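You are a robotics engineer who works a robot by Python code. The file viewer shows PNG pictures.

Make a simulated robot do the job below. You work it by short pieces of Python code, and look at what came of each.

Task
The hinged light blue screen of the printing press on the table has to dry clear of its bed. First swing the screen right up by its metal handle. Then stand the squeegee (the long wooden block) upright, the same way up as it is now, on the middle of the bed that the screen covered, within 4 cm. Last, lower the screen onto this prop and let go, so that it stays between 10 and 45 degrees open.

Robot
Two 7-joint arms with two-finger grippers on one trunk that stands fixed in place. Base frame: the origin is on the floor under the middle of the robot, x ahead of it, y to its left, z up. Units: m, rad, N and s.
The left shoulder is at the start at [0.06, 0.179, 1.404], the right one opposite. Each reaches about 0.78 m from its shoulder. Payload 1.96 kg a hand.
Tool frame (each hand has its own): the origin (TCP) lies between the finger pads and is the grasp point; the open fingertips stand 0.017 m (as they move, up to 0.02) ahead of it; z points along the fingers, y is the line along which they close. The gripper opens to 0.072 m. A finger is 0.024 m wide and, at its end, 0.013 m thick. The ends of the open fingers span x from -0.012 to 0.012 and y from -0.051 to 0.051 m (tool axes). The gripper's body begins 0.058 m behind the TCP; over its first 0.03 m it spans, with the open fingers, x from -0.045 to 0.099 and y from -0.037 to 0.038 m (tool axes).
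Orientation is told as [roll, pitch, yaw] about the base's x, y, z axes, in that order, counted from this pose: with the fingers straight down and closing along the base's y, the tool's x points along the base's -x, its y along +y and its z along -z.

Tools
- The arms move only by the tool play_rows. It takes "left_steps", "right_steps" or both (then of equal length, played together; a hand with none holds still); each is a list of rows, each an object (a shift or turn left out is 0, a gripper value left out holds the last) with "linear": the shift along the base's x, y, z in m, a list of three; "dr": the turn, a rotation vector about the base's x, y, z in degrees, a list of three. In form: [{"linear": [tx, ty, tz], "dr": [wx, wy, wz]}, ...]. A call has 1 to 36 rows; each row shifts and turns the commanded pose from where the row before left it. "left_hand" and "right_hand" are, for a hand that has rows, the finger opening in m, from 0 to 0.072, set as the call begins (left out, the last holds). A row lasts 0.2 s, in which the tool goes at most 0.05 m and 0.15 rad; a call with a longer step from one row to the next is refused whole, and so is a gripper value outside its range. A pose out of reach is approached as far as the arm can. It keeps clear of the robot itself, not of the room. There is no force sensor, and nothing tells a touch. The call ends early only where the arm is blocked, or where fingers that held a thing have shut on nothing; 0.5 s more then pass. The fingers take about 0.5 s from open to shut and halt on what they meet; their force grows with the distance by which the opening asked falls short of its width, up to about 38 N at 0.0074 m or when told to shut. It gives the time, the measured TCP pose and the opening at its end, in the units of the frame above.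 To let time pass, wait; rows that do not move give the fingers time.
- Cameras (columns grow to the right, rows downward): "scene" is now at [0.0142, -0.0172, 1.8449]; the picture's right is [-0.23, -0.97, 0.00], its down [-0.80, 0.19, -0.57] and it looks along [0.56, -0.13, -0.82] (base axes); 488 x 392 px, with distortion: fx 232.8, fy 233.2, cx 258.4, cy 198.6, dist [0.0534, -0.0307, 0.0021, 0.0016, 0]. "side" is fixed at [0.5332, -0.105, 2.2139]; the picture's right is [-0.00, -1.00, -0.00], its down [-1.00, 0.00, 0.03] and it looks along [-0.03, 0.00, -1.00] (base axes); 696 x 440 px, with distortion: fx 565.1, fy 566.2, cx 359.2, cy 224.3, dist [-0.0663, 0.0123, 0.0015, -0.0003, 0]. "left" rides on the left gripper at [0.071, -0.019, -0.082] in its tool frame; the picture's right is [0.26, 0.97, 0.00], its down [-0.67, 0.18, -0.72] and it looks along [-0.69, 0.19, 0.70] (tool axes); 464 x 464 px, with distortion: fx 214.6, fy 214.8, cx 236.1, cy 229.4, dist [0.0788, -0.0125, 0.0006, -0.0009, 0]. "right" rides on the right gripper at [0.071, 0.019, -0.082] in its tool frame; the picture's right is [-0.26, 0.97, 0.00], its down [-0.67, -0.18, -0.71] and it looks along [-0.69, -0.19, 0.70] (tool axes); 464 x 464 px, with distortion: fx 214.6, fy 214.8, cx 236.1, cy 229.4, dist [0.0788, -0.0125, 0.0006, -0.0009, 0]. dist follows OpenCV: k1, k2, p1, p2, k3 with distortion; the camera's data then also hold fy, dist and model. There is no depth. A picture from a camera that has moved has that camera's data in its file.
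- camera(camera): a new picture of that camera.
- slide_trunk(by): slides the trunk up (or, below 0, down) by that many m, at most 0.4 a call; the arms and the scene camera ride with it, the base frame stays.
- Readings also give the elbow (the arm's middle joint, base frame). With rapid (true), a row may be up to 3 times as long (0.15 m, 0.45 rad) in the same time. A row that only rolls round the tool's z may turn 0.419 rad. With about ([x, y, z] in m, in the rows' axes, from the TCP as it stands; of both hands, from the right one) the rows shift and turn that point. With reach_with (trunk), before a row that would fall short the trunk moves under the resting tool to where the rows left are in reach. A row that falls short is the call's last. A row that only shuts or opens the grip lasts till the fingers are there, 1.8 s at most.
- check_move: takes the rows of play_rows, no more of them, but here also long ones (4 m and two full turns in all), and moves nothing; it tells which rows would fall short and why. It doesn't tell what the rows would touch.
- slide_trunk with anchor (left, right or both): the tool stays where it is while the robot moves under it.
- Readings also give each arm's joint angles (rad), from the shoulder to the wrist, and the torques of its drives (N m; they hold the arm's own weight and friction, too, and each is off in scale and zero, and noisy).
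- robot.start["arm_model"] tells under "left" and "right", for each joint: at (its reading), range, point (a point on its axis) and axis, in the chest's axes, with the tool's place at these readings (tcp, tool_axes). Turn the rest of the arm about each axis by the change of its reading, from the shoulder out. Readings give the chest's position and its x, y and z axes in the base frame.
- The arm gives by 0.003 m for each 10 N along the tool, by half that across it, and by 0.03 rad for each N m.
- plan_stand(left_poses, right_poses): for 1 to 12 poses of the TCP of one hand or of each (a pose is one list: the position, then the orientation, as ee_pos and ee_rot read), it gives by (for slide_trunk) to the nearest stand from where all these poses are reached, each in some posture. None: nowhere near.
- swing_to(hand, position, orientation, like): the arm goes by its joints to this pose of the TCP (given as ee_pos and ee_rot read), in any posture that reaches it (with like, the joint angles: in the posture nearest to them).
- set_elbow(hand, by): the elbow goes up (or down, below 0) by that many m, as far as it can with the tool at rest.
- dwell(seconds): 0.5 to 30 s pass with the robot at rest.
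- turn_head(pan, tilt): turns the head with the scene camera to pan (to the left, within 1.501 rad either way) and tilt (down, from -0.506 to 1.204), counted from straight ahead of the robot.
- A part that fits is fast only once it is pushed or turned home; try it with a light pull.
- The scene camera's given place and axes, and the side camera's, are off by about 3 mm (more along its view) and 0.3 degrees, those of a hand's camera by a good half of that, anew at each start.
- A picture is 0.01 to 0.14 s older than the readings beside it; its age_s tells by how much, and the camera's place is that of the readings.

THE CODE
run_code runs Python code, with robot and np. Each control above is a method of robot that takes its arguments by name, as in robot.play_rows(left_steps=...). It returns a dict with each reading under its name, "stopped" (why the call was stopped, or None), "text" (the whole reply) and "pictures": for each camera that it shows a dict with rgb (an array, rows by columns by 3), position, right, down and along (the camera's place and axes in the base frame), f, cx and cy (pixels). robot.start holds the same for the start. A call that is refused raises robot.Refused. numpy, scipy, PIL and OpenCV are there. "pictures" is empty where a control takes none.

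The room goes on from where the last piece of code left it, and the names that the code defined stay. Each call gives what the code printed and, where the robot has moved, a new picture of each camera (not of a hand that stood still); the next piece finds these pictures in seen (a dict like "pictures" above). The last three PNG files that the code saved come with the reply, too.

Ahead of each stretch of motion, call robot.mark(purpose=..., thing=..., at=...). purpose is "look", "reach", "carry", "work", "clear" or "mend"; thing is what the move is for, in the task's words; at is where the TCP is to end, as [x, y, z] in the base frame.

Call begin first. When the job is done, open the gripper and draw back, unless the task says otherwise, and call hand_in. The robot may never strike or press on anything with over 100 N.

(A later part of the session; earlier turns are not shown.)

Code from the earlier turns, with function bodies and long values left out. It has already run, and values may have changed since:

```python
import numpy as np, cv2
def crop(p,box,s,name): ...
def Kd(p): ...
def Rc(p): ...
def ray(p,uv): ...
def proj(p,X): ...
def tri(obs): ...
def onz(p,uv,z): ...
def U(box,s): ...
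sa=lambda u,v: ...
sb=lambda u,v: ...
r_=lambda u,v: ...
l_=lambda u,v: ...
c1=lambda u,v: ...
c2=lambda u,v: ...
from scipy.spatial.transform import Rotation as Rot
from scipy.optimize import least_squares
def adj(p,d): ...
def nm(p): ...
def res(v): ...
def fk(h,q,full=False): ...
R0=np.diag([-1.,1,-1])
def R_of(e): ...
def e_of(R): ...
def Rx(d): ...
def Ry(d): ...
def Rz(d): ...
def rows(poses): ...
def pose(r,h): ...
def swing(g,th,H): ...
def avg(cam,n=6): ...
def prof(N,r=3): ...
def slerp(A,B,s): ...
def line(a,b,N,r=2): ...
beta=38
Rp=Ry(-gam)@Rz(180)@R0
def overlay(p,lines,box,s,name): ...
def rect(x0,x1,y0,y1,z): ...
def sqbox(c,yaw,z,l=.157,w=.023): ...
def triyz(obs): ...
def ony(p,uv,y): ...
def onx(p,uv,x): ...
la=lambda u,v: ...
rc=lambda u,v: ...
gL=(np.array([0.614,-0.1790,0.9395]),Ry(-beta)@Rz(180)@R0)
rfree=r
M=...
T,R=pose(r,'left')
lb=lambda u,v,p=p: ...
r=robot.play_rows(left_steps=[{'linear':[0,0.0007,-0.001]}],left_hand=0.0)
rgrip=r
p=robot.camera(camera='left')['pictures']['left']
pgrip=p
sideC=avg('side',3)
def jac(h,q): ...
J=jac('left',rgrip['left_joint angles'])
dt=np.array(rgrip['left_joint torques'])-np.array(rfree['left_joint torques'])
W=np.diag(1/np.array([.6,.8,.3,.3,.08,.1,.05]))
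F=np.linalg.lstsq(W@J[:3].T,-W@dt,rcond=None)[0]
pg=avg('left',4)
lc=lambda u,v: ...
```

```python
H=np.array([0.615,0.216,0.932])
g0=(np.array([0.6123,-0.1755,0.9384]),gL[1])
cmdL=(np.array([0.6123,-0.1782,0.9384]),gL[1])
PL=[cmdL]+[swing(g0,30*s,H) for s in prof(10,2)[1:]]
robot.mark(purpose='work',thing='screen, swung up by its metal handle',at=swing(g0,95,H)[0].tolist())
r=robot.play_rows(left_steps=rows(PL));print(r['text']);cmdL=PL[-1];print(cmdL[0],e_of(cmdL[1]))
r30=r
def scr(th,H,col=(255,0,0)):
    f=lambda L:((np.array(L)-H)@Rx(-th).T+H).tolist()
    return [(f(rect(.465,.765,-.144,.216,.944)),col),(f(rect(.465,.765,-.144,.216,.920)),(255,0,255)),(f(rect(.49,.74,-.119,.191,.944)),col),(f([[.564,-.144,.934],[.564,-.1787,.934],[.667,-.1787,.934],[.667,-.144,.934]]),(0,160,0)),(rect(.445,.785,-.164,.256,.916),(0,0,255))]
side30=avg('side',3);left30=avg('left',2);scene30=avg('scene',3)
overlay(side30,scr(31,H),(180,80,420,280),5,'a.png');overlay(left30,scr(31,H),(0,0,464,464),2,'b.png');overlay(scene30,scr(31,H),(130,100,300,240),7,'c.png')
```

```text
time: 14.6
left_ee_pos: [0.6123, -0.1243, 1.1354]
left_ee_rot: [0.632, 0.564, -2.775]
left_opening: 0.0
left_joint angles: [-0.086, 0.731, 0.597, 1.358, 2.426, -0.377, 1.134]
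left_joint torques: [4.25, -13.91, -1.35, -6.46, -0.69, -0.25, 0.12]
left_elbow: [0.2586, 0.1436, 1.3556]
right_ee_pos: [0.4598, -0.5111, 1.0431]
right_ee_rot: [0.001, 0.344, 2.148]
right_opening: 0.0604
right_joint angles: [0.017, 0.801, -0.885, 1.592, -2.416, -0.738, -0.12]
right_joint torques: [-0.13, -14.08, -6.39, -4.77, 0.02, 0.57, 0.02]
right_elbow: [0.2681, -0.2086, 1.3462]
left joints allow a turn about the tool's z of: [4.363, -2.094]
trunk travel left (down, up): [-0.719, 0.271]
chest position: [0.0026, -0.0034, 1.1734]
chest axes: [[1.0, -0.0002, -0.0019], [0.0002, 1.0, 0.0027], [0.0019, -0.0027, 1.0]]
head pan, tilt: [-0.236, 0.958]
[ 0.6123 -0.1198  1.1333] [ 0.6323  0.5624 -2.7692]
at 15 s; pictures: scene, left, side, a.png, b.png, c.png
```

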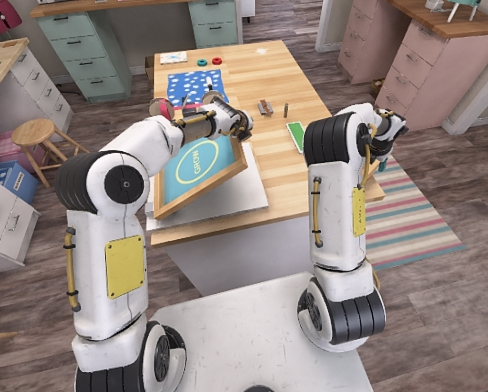

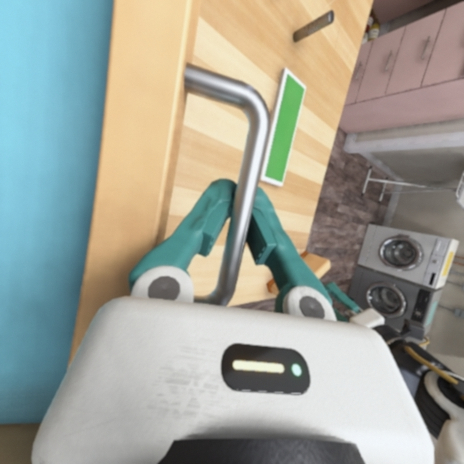

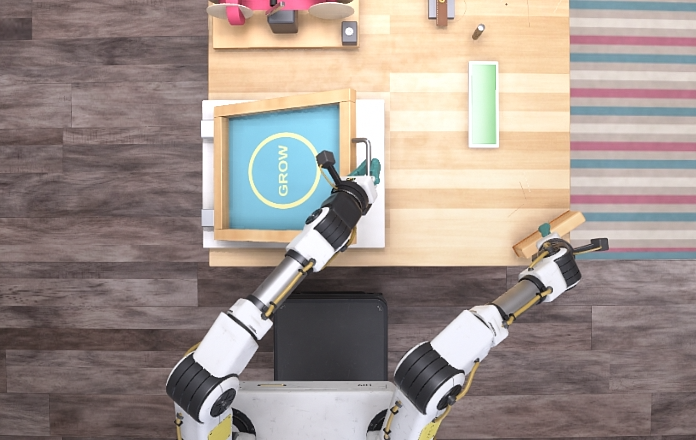

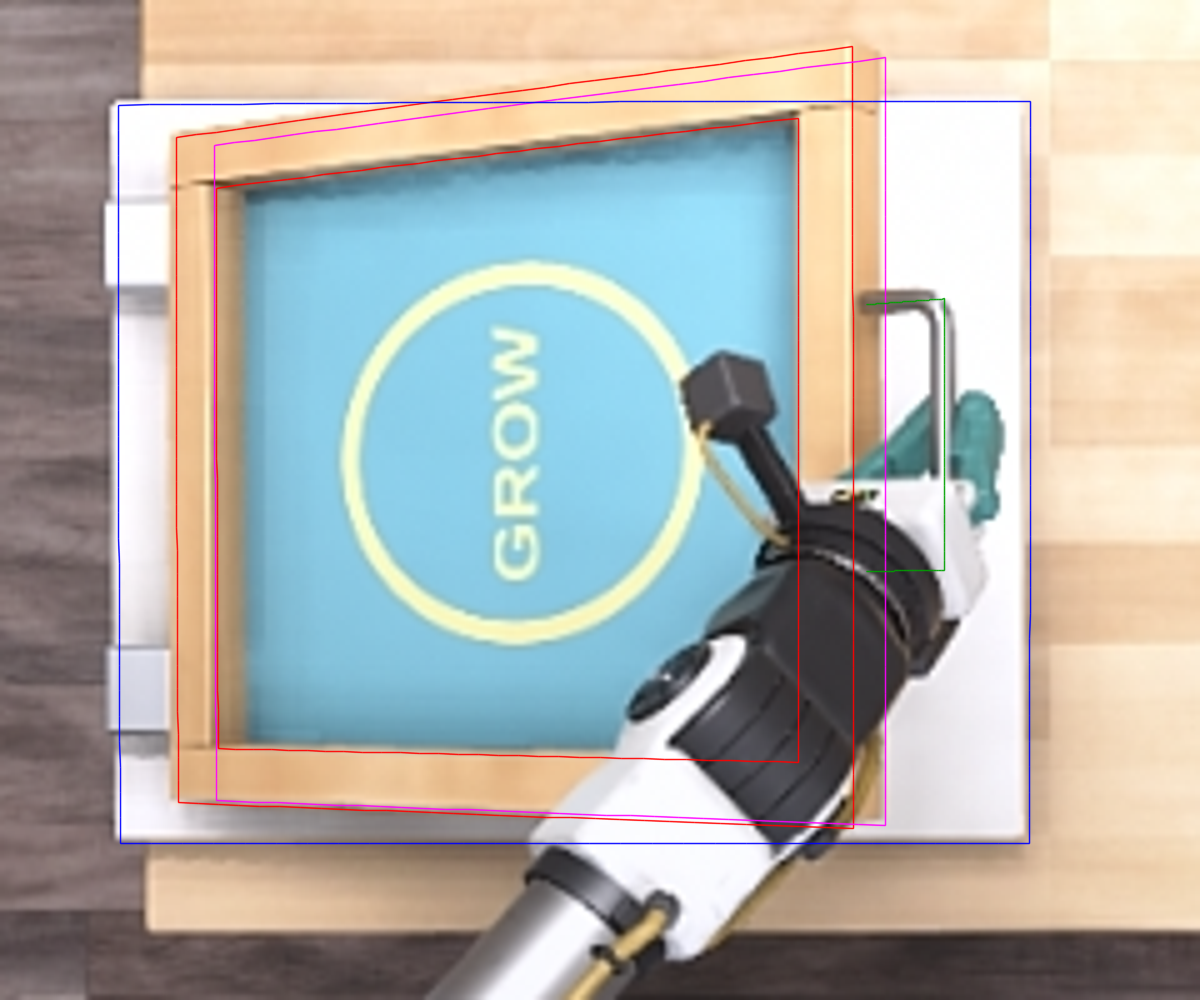

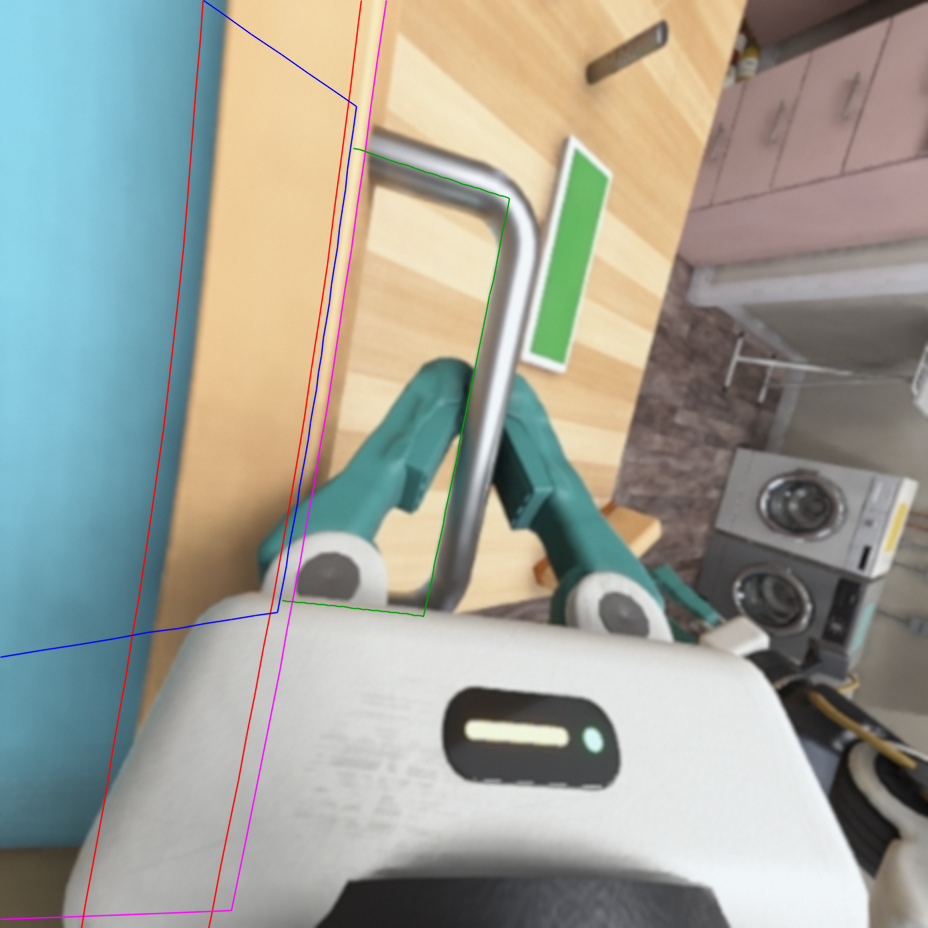

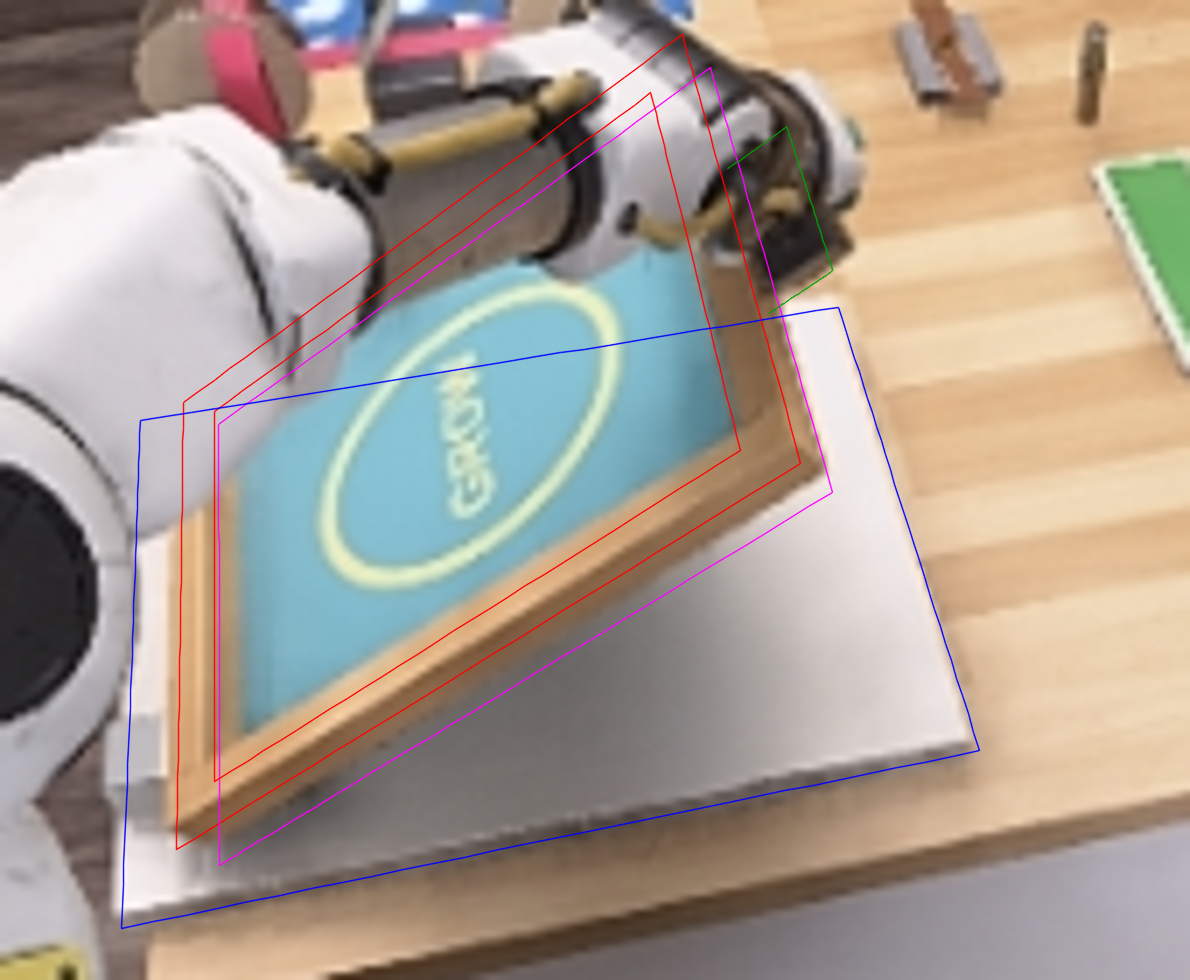

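```python
def edge(p,v0,v1,u0,u1,ch):
    a=np.asarray(p['rgb'],float)[v0:v1,u0:u1].mean(0)@np.array(ch,float);g=np.abs(np.diff(a));i=g.argmax()
    j=np.arange(max(i-1,0),min(i+2,len(g)));return np.array([u0+.5+(g[j]*j).sum()/g[j].sum(),(v0+v1-1)/2])
rb=[1,0,-1]
e0=edge(sideC,155,195,211,221,rb);e1=edge(side30,155,195,208,218,rb);eb=edge(sideC,155,195,197,208,[1,1,1]);eb1=edge(side30,155,195,197,208,[1,1,1])
print(e0,e1,eb,eb1)
f0=edge(pg,60,70,100,125,rb);f1=edge(left30,60,70,100,125,rb);print(f0,f1)
def inplane(p,uv,th,H,z):
    o,v=ray(p,uv);Ri=Rx(th);o=H+Ri@(o-H);v=Ri@v;return o+v*(z-o[2])/v[2]
def ang(T,H): return np.degrees(np.arctan2(T[2]-H[2],H[1]-T[1]))
def rs(h):
    Hh=np.r_[.615,h];t0=1.0;t1=1.0+ang(r30['left_ee_pos'],Hh)-ang(rgrip['left_ee_pos'],Hh)+.2
    return [inplane(sideC,e0,t0,Hh,.944)[1]-inplane(side30,e1,t1,Hh,.944)[1],inplane(pg,f0,t0,Hh,.944)[1]-inplane(left30,f1,t1,Hh,.944)[1]]
so=least_squares(rs,[.22,.93]);print(so.x)
print(inplane(sideC,e0,1,H,.944))
```

```text
[216.3803 174.5   ] [213.4402 174.5   ] [202.0563 174.5   ] [202.067 174.5  ]
[110.3581  64.5   ] [107.5537  64.5   ]
[0.2327 0.9378]
[0.6126 0.2178 0.944 ]
at 15 s; pictures: none, as the robot has not moved
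```

```python
H=np.array([0.615,0.229,0.937]);RAD=0.405
def arc(th): 
    t=np.radians(th);return np.array([0.6123,H[1]-RAD*np.cos(t),H[2]+RAD*np.sin(t)]),Rx(-th)@gL[1]
t0=ang(cmdL[0],H)
PL=[cmdL]+[arc(t0+(66-t0)*s) for s in prof(11,2)[1:]]
r=robot.play_rows(left_steps=rows(PL));print(r['text']);cmdL=PL[-1];print(cmdL[0],e_of(cmdL[1]))
r66=r
side66=avg('side',3);left66=avg('left',2);scene66=avg('scene',3)
th=ang(r['left_ee_pos'],H)+1;print(th,np.linalg.norm((r['left_ee_pos']-H)[1:]))
overlay(side66,scr(th,H),(160,40,420,280),4,'a.png');overlay(left66,scr(th,H),(0,0,464,464),2,'b.png')
```

```text
time: 17.2
left_ee_pos: [0.6123, 0.0647, 1.3081]
left_ee_rot: [1.229, 0.255, -2.527]
left_opening: 0.0
left_joint angles: [0.939, 1.133, 1.751, 1.484, 2.423, -0.578, 0.864]
left_joint torques: [0.92, -11.57, 7.37, -4.33, 0.2, 1.67, 0.0]
left_elbow: [0.23, 0.3546, 1.2891]
right_ee_pos: [0.4594, -0.51, 1.0442]
right_ee_rot: [0.003, 0.344, 2.148]
right_opening: 0.0604
right_joint angles: [0.023, 0.803, -0.883, 1.588, -2.414, -0.738, -0.124]
right_joint torques: [-0.01, -14.5, -6.57, -5.3, -0.01, 0.43, 0.04]
right_elbow: [0.268, -0.2114, 1.3466]
left joints allow a turn about the tool's z of: [4.014, -2.269]
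trunk travel left (down, up): [-0.719, 0.271]
chest position: [0.0031, -0.0011, 1.1723]
chest axes: [[1.0, 0.0001, -0.0023], [-0.0001, 1.0, 0.0004], [0.0023, -0.0004, 1.0]]
head pan, tilt: [-0.236, 0.958]
[0.6123 0.0643 1.307 ] [ 1.2334  0.2531 -2.5217]
67.11921669249197 0.4058444283219864
at 17 s; pictures: scene, left, side, a.png, b.png
```

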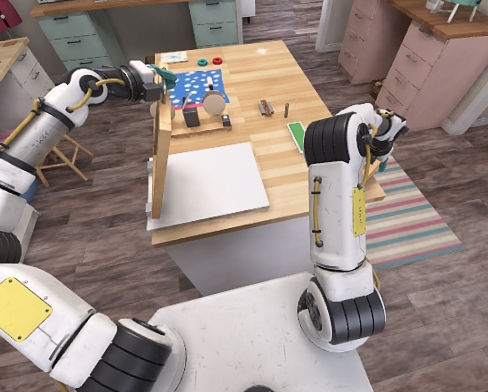

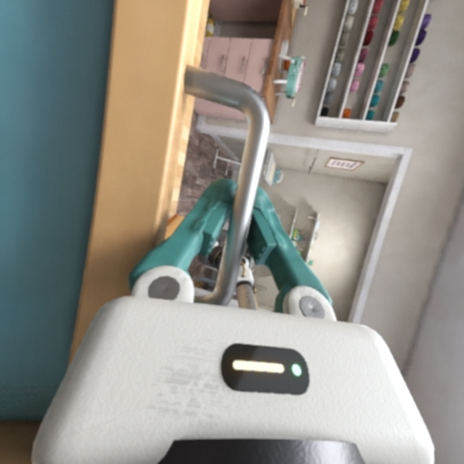

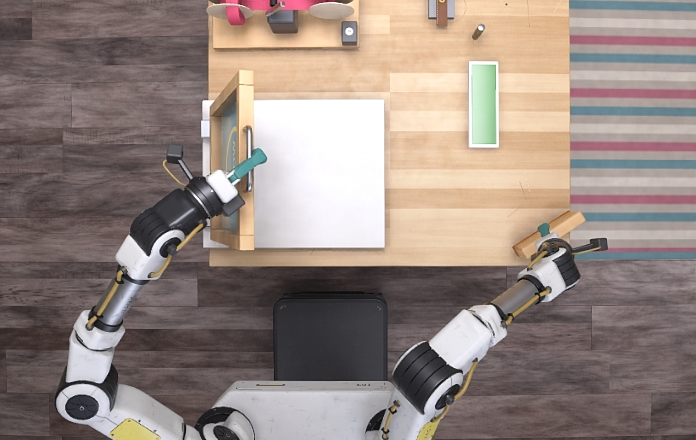

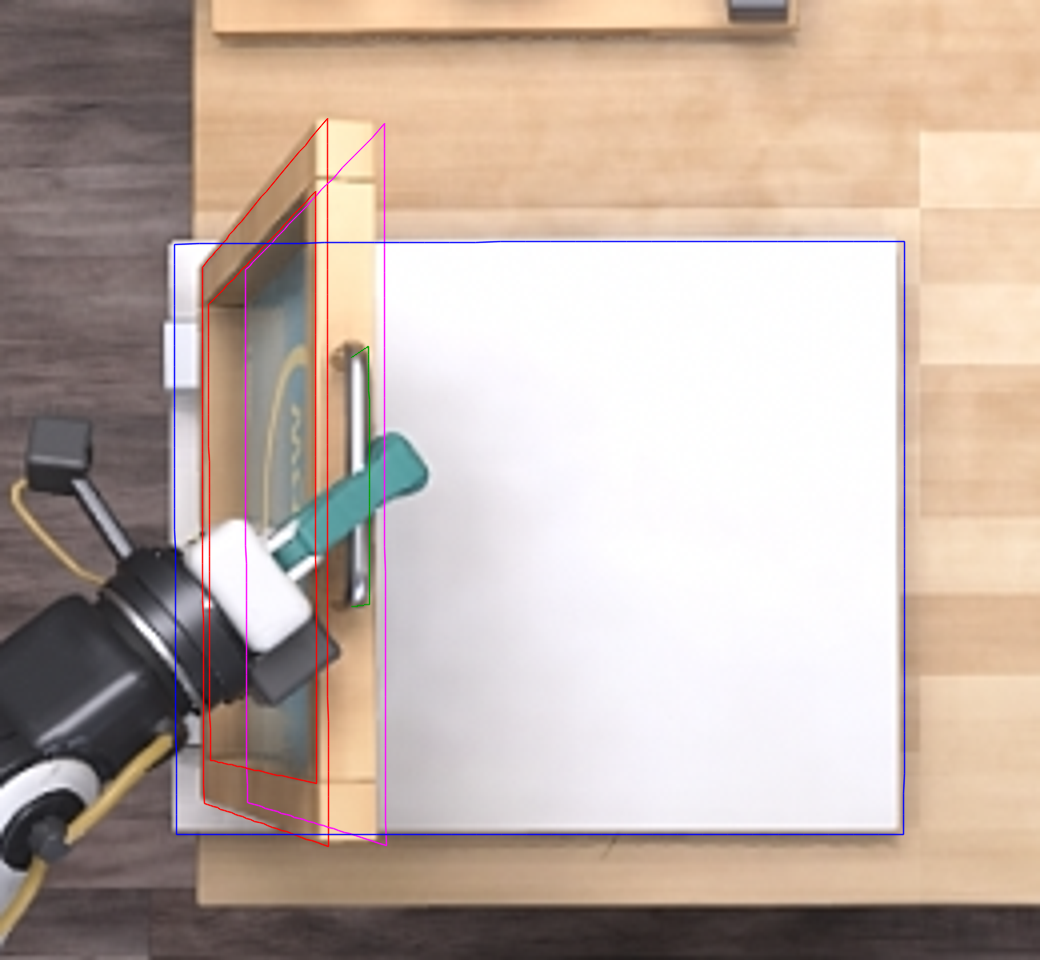

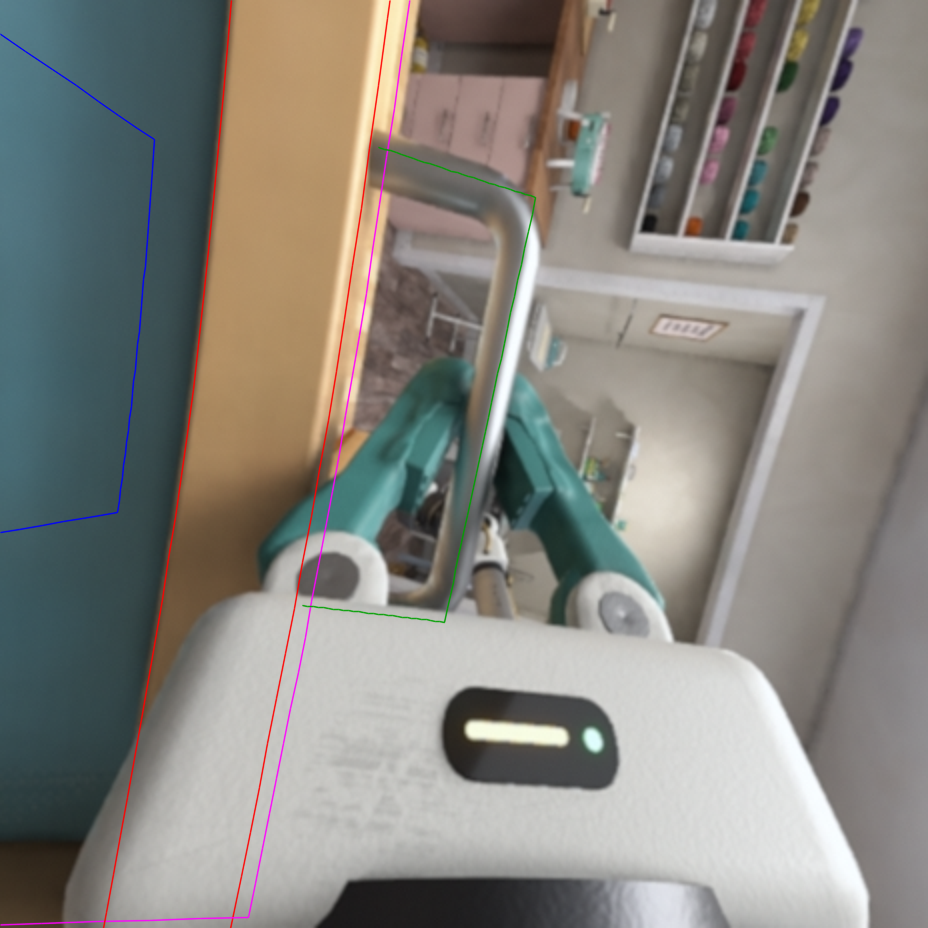

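```python
def go_arc(t1,N,r_=2):
    global cmdL,r
    t0=ang(cmdL[0],H)
    PL=[cmdL]+[arc(t0+(t1-t0)*s) for s in prof(N,r_)[1:]]
    r=robot.play_rows(left_steps=rows(PL));cmdL=PL[-1]
    T=np.array(r['left_ee_pos']);a=ang(T,H)
    print('cmd',t1,'meas',round(a,2),'rad',round(np.linalg.norm((T-H)[1:]),4),T,r['left_opening'],r['left_joint torques'],r['stopped'])
    return a
a=go_arc(93,10);print(r['text'])
s_=avg('side',2);l2=avg('left',1)
overlay(s_,scr(a+1.3,H),(20,40,300,280),4,'a.png');overlay(l2,scr(a+1.3,H),(0,0,464,464),2,'b.png')
```

```text
cmd 93 meas 93.04 rad 0.4056 [0.6137 0.2505 1.342 ] 0.0 [0.83, -16.46, 7.48, 1.71, 1.15, 1.14, 0.05] None
time: 19.6
left_ee_pos: [0.6137, 0.2505, 1.342]
left_ee_rot: [1.611, -0.034, -2.479]
left_opening: 0.0
left_joint angles: [1.066, 1.585, 2.122, 1.255, 2.515, -0.876, 0.684]
left_joint torques: [0.83, -16.46, 7.48, 1.71, 1.15, 1.14, 0.05]
left_elbow: [0.2179, 0.4003, 1.1878]
right_ee_pos: [0.4589, -0.5099, 1.0451]
right_ee_rot: [0.002, 0.346, 2.149]
right_opening: 0.0604
right_joint angles: [0.023, 0.801, -0.885, 1.588, -2.416, -0.74, -0.124]
right_joint torques: [0.18, -14.24, -6.23, -4.87, 0.01, 0.58, 0.01]
right_elbow: [0.268, -0.2114, 1.3466]
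left joints allow a turn about the tool's z of: [3.84, -2.443]
trunk travel left (down, up): [-0.719, 0.271]
chest position: [0.0025, -0.0001, 1.1727]
chest axes: [[1.0, 0.0, -0.0026], [0.0, 1.0, -0.0003], [0.0026, 0.0003, 1.0]]
head pan, tilt: [-0.236, 0.958]
at 20 s; pictures: scene, left, side, a.png, b.png
```

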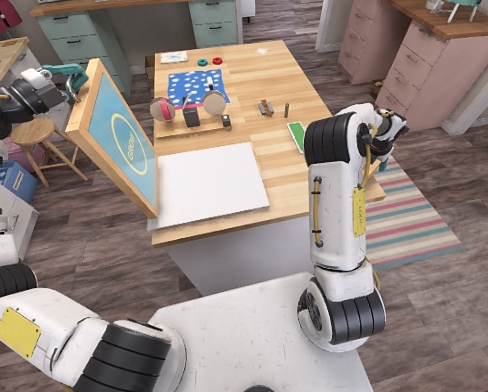

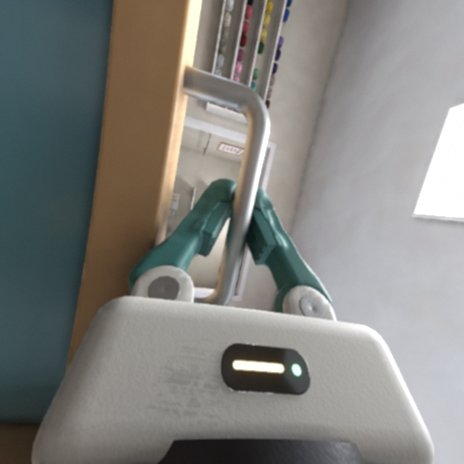

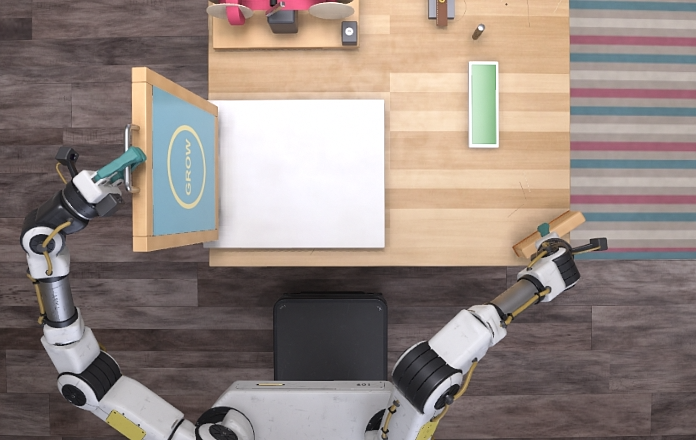

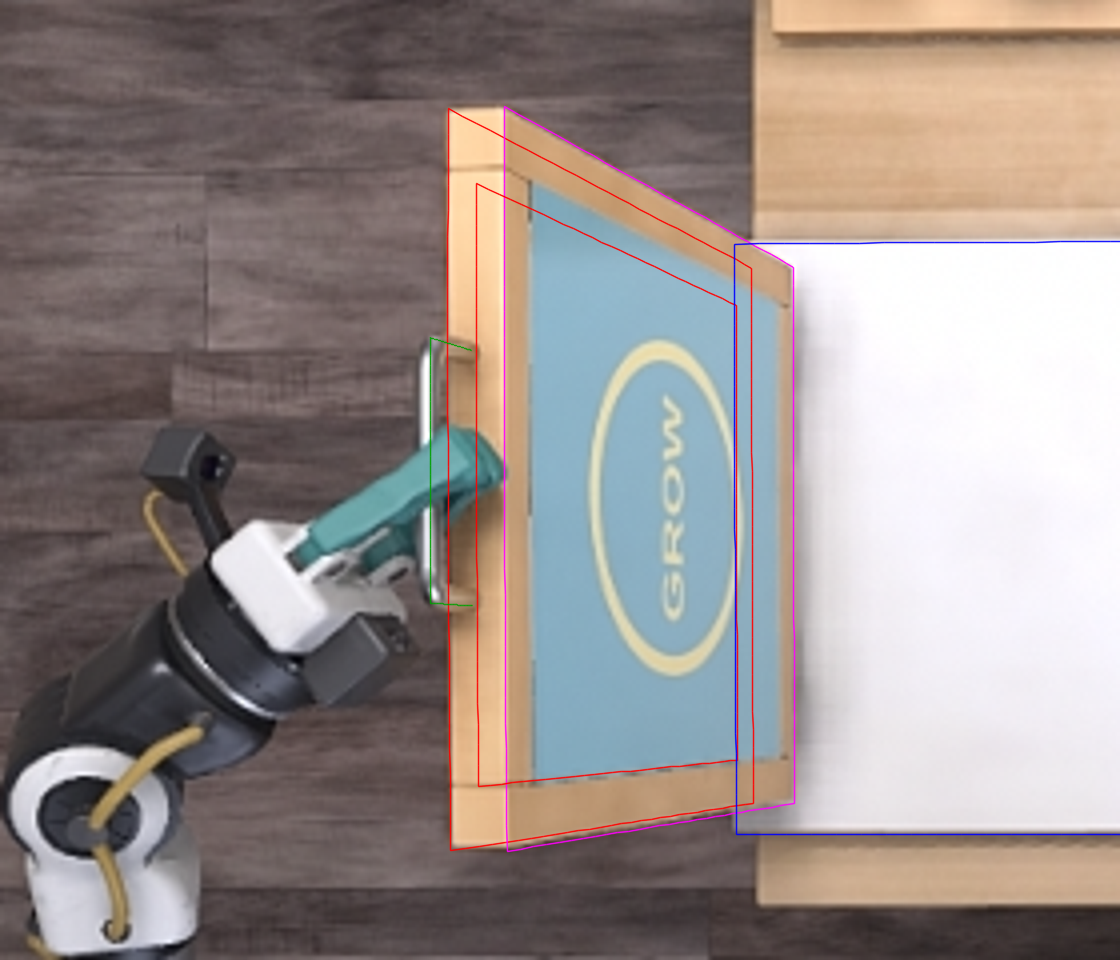

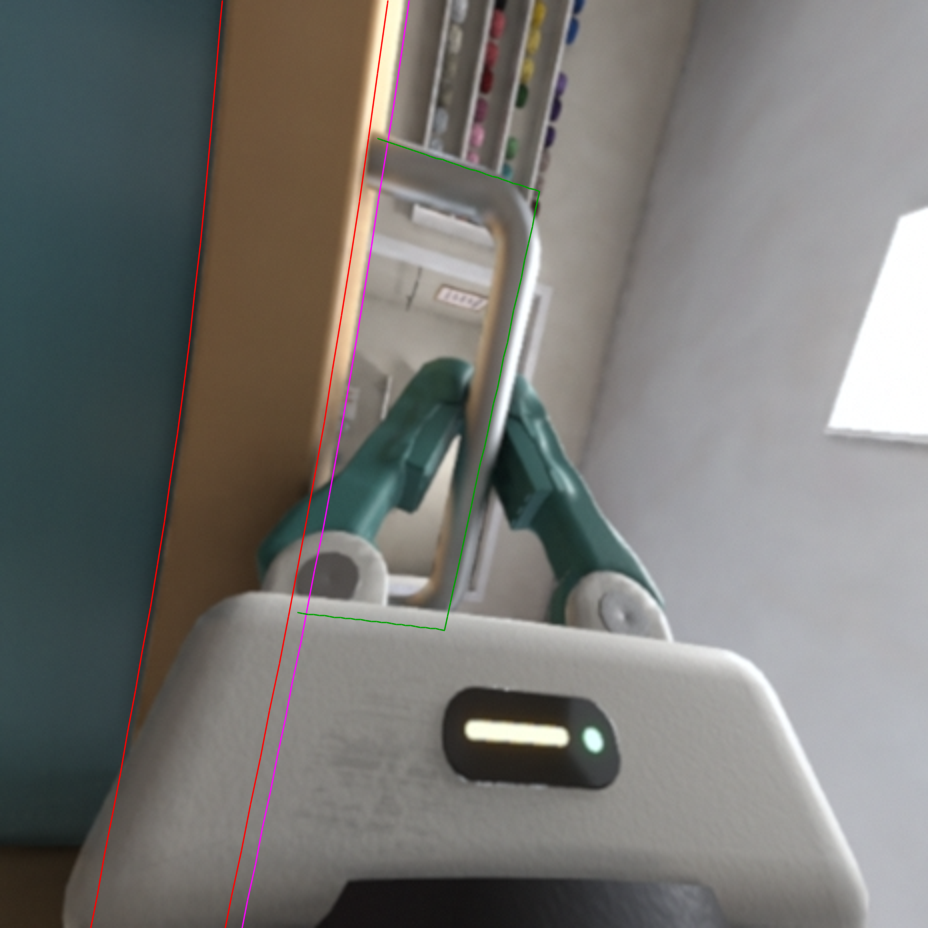

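```python
for t in (96.5,99.4,102.0,104.5):
    a=go_arc(t,2,1)
    if t-a>0.22 or r['stopped'] or r['left_opening']>0.001: break
print(r['text'])
s_=avg('side',2);l2=avg('left',1)
overlay(s_,scr(a+1.1,H),(0,40,280,280),4,'a.png');overlay(l2,scr(a+1.1,H),(0,0,464,464),2,'b.png')
```

```text
cmd 96.5 meas 96.69 rad 0.4045 [0.6126 0.2761 1.3387] 0.0 [1.61, -16.17, 6.75, 2.29, 0.98, 1.15, 0.05] None
cmd 99.4 meas 99.45 rad 0.4057 [0.6132 0.2956 1.3372] 0.0 [1.17, -16.16, 5.82, 2.28, 0.88, 0.65, 0.05] None
cmd 102.0 meas 102.25 rad 0.4052 [0.613 0.315 1.333] 0.0 [0.81, -16.71, 5.59, 3.02, 0.99, 0.62, -0.02] None
cmd 104.5 meas 103.45 rad 0.4053 [0.6128 0.3233 1.3312] 0.0 [4.71, -15.23, 6.72, -0.13, 0.92, 1.49, -0.02] None
time: 22.8
left_ee_pos: [0.6128, 0.3233, 1.3312]
left_ee_rot: [1.764, -0.152, -2.501]
left_opening: 0.0
left_joint angles: [1.049, 1.684, 2.218, 1.056, 2.615, -1.019, 0.604]
left_joint torques: [4.71, -15.23, 6.72, -0.13, 0.92, 1.49, -0.02]
left_elbow: [0.2198, 0.3992, 1.163]
right_ee_pos: [0.4593, -0.5116, 1.0432]
right_ee_rot: [0.001, 0.344, 2.151]
right_opening: 0.0604
right_joint angles: [0.023, 0.803, -0.885, 1.588, -2.414, -0.738, -0.124]
right_joint torques: [0.21, -14.43, -6.05, -4.99, 0.03, 0.54, -0.01]
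right_elbow: [0.268, -0.2114, 1.3466]
left joints allow a turn about the tool's z of: [3.665, -2.443]
trunk travel left (down, up): [-0.719, 0.271]
chest position: [0.0021, -0.002, 1.1729]
chest axes: [[1.0, -0.0007, -0.0026], [0.0007, 1.0, 0.002], [0.0026, -0.002, 1.0]]
head pan, tilt: [-0.236, 0.958]
at 23 s; pictures: scene, left, side, a.png, b.png
```

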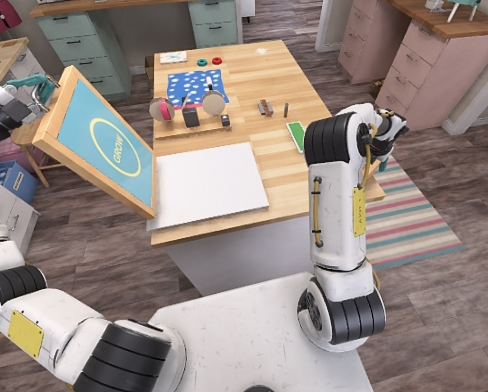

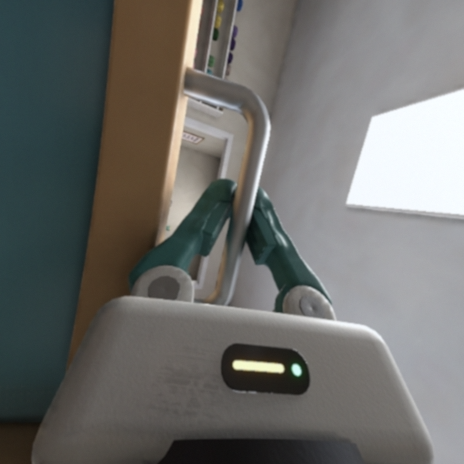

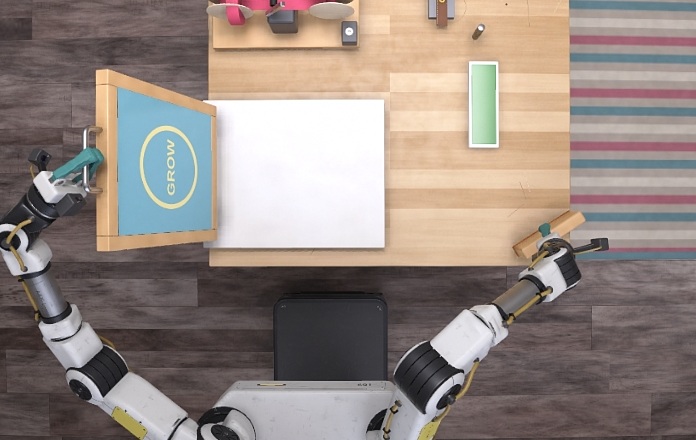

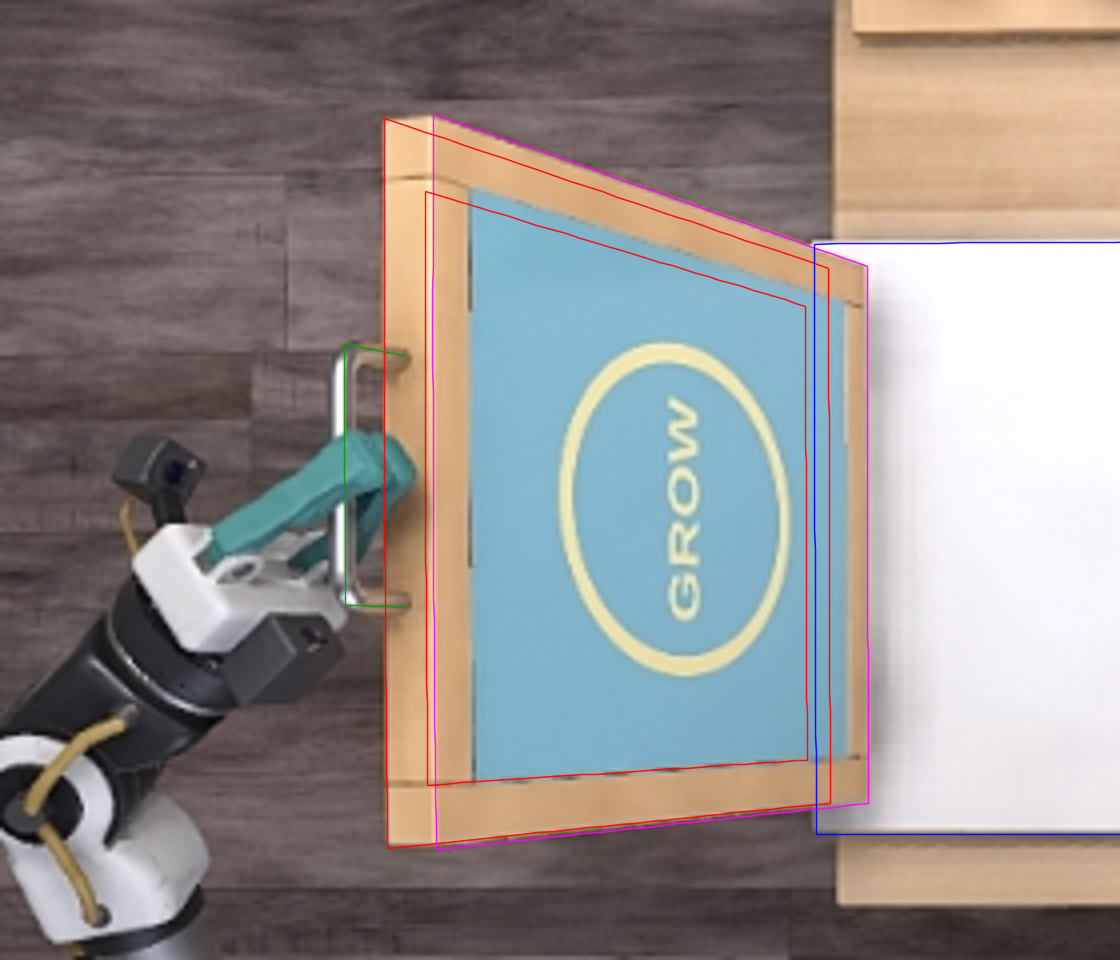

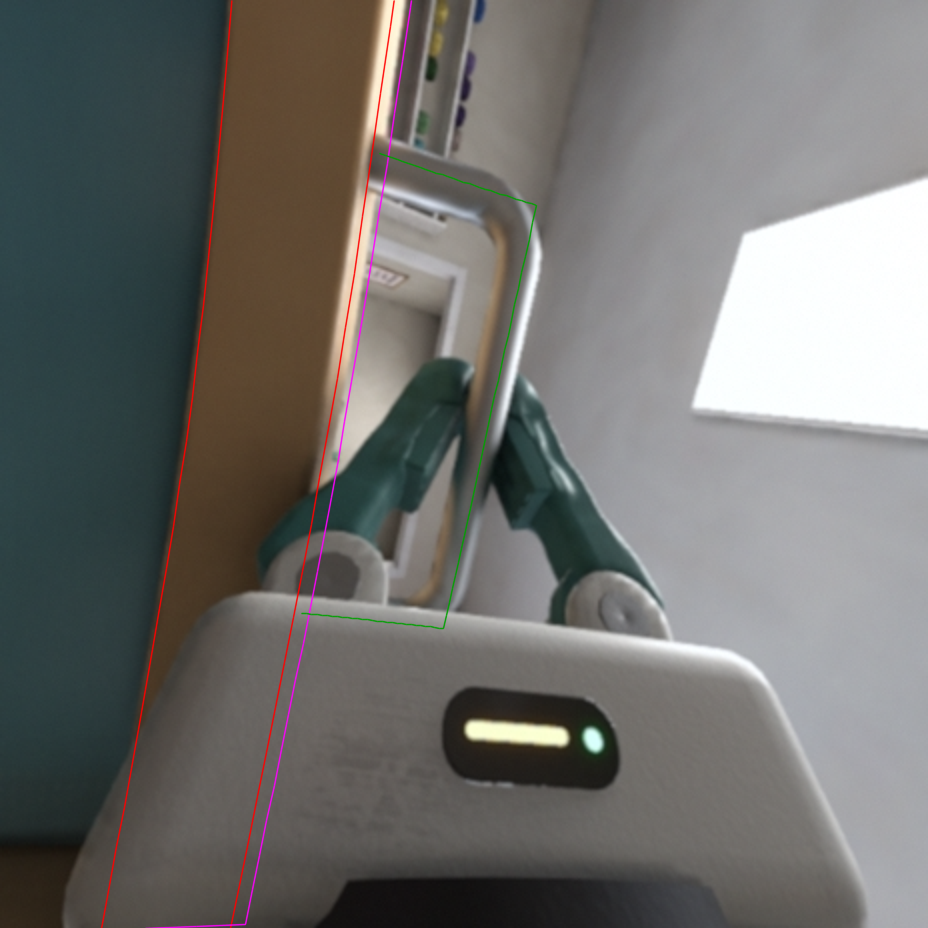

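```python
ax=Rz(-56.8)@np.array([1.,0,0])
sq=np.array([.4763,-.5375,.958])
gR=(sq-.004*ax,Rz(-57)@Rp)
robot.mark(purpose='reach',thing='squeegee',at=gR[0].tolist())
N=6
PR=line(pose(r,'right'),gR,N)
PL=[arc(104.5-1.3*s) for s in prof(N,2)]
r=robot.play_rows(left_steps=rows(PL),right_steps=rows(PR));cmdL=PL[-1];print(r['text'])
p=avg('right',2)
MS=[(sqbox(sq,-57,.972,w=.024),(255,0,0)),(sqbox(sq,-57,.900,w=.026),(0,0,255))]
T,R=pose(r,'right')
overlay(p,MS+[([T-.03*R[:,1],T+.03*R[:,1]],(255,0,255))],(0,0,464,464),2,'a.png')
```

```text
time: 25.0
left_ee_pos: [0.6146, 0.3217, 1.3313]
left_ee_rot: [1.753, -0.143, -2.494]
left_opening: 0.0
left_joint angles: [1.054, 1.677, 2.211, 1.077, 2.602, -1.004, 0.613]
left_joint torques: [2.16, -16.8, 6.17, 2.58, 1.15, 0.71, -0.03]
left_elbow: [0.2205, 0.399, 1.1632]
right_ee_pos: [0.4751, -0.5326, 0.9583]
right_ee_rot: [-0.003, 0.35, 2.147]
right_opening: 0.0604
right_joint angles: [0.173, 1.025, -0.747, 1.45, -2.281, -0.632, -0.188]
right_joint torques: [0.54, -15.64, -6.3, -4.8, 0.02, 0.48, -0.04]
right_elbow: [0.2962, -0.245, 1.2916]
left joints allow a turn about the tool's z of: [3.665, -2.443]
right joints allow a turn about the tool's z of: [3.316, -3.142]
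trunk travel left (down, up): [-0.719, 0.271]
chest position: [0.0036, 0.0001, 1.1728]
chest axes: [[1.0, 0.0, -0.0028], [0.0, 1.0, 0.0], [0.0028, 0.0, 1.0]]
head pan, tilt: [-0.236, 0.958]
at 25 s; pictures: scene, right, side, a.png
```

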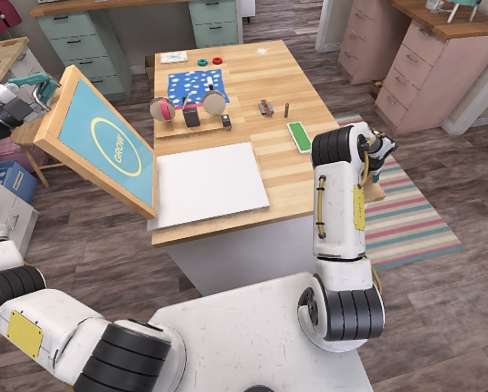

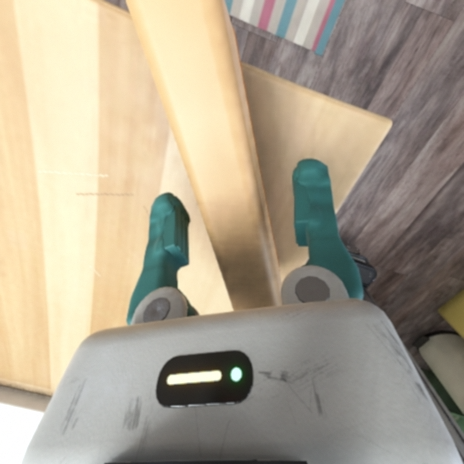

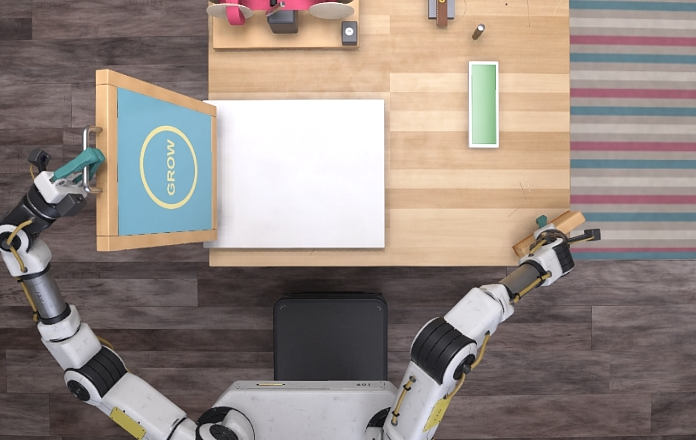

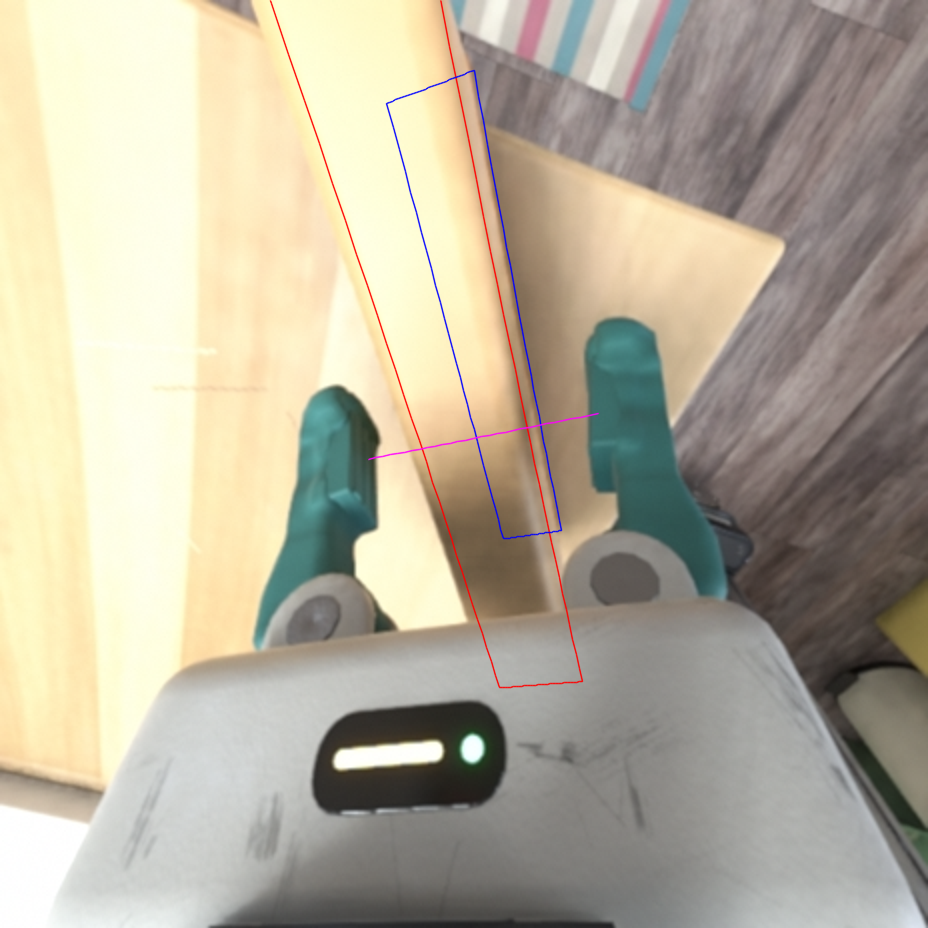

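```python
r=robot.play_rows(right_steps=[{'linear':[0.0005,-0.0008,0]}],right_hand=0.0);print(r['text'])
rsq=r;psq=avg('right',2)
a=pose(r,'right')
ctr=np.array([.615,.031])
Rplace=Rz(57)@a[1]
off=Rz(57)@(a[0]-sq)
place=np.array([ctr[0]+off[0],ctr[1]+off[1],a[0][2]+0.017]);print(place)
from scipy.interpolate import BPoly
def bez(P,N,r_=3):
    B=BPoly(np.array(P)[:,None,:],[0,1]);u=np.linspace(0,1,400);X=B(u);s=np.r_[0,np.cumsum(np.linalg.norm(np.diff(X,axis=0),axis=1))]
    ss=prof(N,r_);return B(np.interp(ss*s[-1],s,u)),ss
hov=place+[0,0,.02]
X,ss=bez([a[0],a[0]+[0,0,.09],a[0]+[.02,.05,.12],hov+[-.02,-.05,.08],hov+[0,0,.05],hov],22)
sm=lambda s:(lambda x:x*x*(3-2*x))(np.clip((s-.06)/.84,0,1))
PR=[(x,slerp(a[1],Rplace,sm(s))) for x,s in zip(X,ss)]
print(X);print(robot.check_move(right_steps=rows(PR))['text'])
```

```text
time: 26.0
left_ee_pos: [0.6146, 0.3217, 1.3313]
left_ee_rot: [1.753, -0.143, -2.494]
left_opening: 0.0
left_joint angles: [1.054, 1.677, 2.211, 1.075, 2.602, -1.004, 0.613]
left_joint torques: [1.65, -16.6, 5.92, 3.26, 1.12, 0.75, -0.01]
left_elbow: [0.2205, 0.399, 1.1632]
right_ee_pos: [0.4752, -0.5335, 0.9582]
right_ee_rot: [-0.007, 0.35, 2.146]
right_opening: 0.0279
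right_joint angles: [0.176, 1.026, -0.745, 1.445, -2.278, -0.63, -0.192]
right_joint torques: [0.39, -15.99, -6.57, -4.92, 0.04, 0.56, 0.03]
right_elbow: [0.2963, -0.2439, 1.2899]
right joints allow a turn about the tool's z of: [3.316, -3.142]
trunk travel left (down, up): [-0.719, 0.271]
chest position: [0.0036, 0.0001, 1.1728]
chest axes: [[1.0, 0.0, -0.0028], [0.0, 1.0, 0.0], [0.0028, 0.0, 1.0]]
head pan, tilt: [-0.236, 0.958]
[0.611  0.0323 0.9752]
[[ 0.4752 -0.5335  0.9582]
 [ 0.4752 -0.5334  0.9639]
 [ 0.4759 -0.5315  0.981 ]
 [ 0.4793 -0.5193  1.0063]
 [ 0.4863 -0.4926  1.0264]
 [ 0.4939 -0.4614  1.0385]
 [ 0.5017 -0.4288  1.0464]
 [ 0.5095 -0.3958  1.0519]
 [ 0.5173 -0.3625  1.0557]
 [ 0.525  -0.3291  1.0584]
 [ 0.5328 -0.2957  1.0601]
 [ 0.5405 -0.2622  1.061 ]
 [ 0.5482 -0.2287  1.0611]
 [ 0.5559 -0.1952  1.0605]
 [ 0.5636 -0.1617  1.0591]
 [ 0.5714 -0.1283  1.0569]
 [ 0.5792 -0.0949  1.0537]
 [ 0.587  -0.0618  1.0492]
 [ 0.595  -0.029   1.0427]
 [ 0.6029  0.0028  1.0323]
 [ 0.609   0.0256  1.0165]
 [ 0.6109  0.0319  1.0009]
 [ 0.611   0.0323  0.9952]]
every row is in reach
at 26 s; pictures: scene, right, side
```

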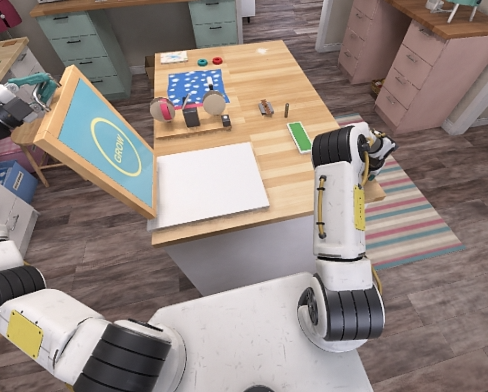

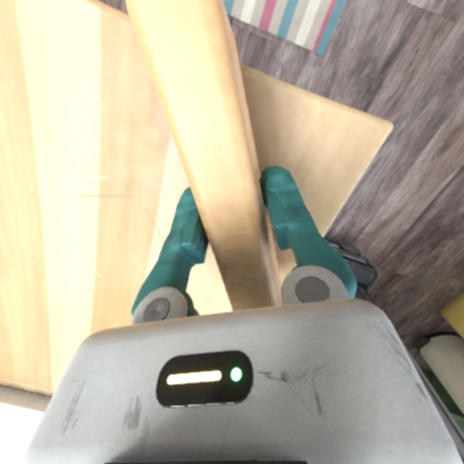

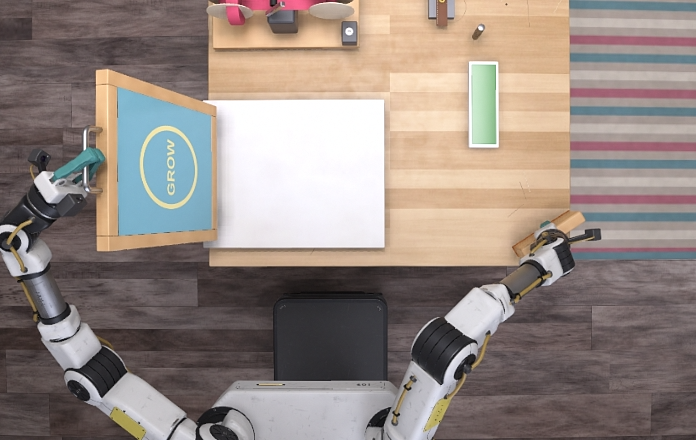

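```python
place=place+[0,.004,0];hov=place+[0,0,.015]
X,ss=bez([a[0],a[0]+[0,0,.09],a[0]+[.02,.05,.12],hov+[-.02,-.05,.08],hov+[0,0,.05],hov],22)
PR=[(x,slerp(a[1],Rplace,sm(s))) for x,s in zip(X,ss)]
robot.mark(purpose='carry',thing='squeegee',at=place.tolist())
r=robot.play_rows(right_steps=rows(PR));print(r['text'])
p=avg('right',2);s_=avg('side',2);sc=avg('scene',2)
T,R=pose(r,'right')
def held(L): return (((np.array(L)-a[0])@a[1])@R.T+T).tolist()
MS=[(held(sqbox(sq,-57,.972,l=.16,w=.028)),(255,0,0)),(held(sqbox(sq,-57,.900,l=.16,w=.03)),(0,160,0)),(rect(.445,.785,-.164,.256,.916),(0,0,255))]
overlay(p,MS,(0,0,464,464),2,'a.png');overlay(s_,MS,(180,80,420,280),4,'b.png');overlay(sc,MS,(130,100,300,240),6,'c.png')
```

```text
time: 30.9
left_ee_pos: [0.6136, 0.322, 1.3319]
left_ee_rot: [1.753, -0.143, -2.494]
left_opening: 0.0
left_joint angles: [1.056, 1.679, 2.21, 1.082, 2.602, -1.0, 0.614]
left_joint torques: [2.08, -16.83, 6.81, 2.45, 1.2, 0.95, -0.03]
left_elbow: [0.2146, 0.4014, 1.1679]
right_ee_pos: [0.6108, 0.0373, 0.9897]
right_ee_rot: [0.001, 0.35, -3.139]
right_opening: 0.0279
right_joint angles: [-0.815, 1.103, -0.74, 1.138, -2.461, -0.799, 0.101]
right_joint torques: [0.58, -18.38, -6.3, -5.32, -0.02, 0.61, 0.02]
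right_elbow: [0.2478, -0.0111, 1.2748]
right joints allow a turn about the tool's z of: [2.967, -3.316]
trunk travel left (down, up): [-0.719, 0.271]
chest position: [0.0031, 0.0013, 1.175]
chest axes: [[1.0, 0.0, -0.003], [0.0, 1.0, -0.0013], [0.003, 0.0013, 1.0]]
head pan, tilt: [-0.236, 0.958]
at 31 s; pictures: scene, right, side, a.png, b.png, c.png
```

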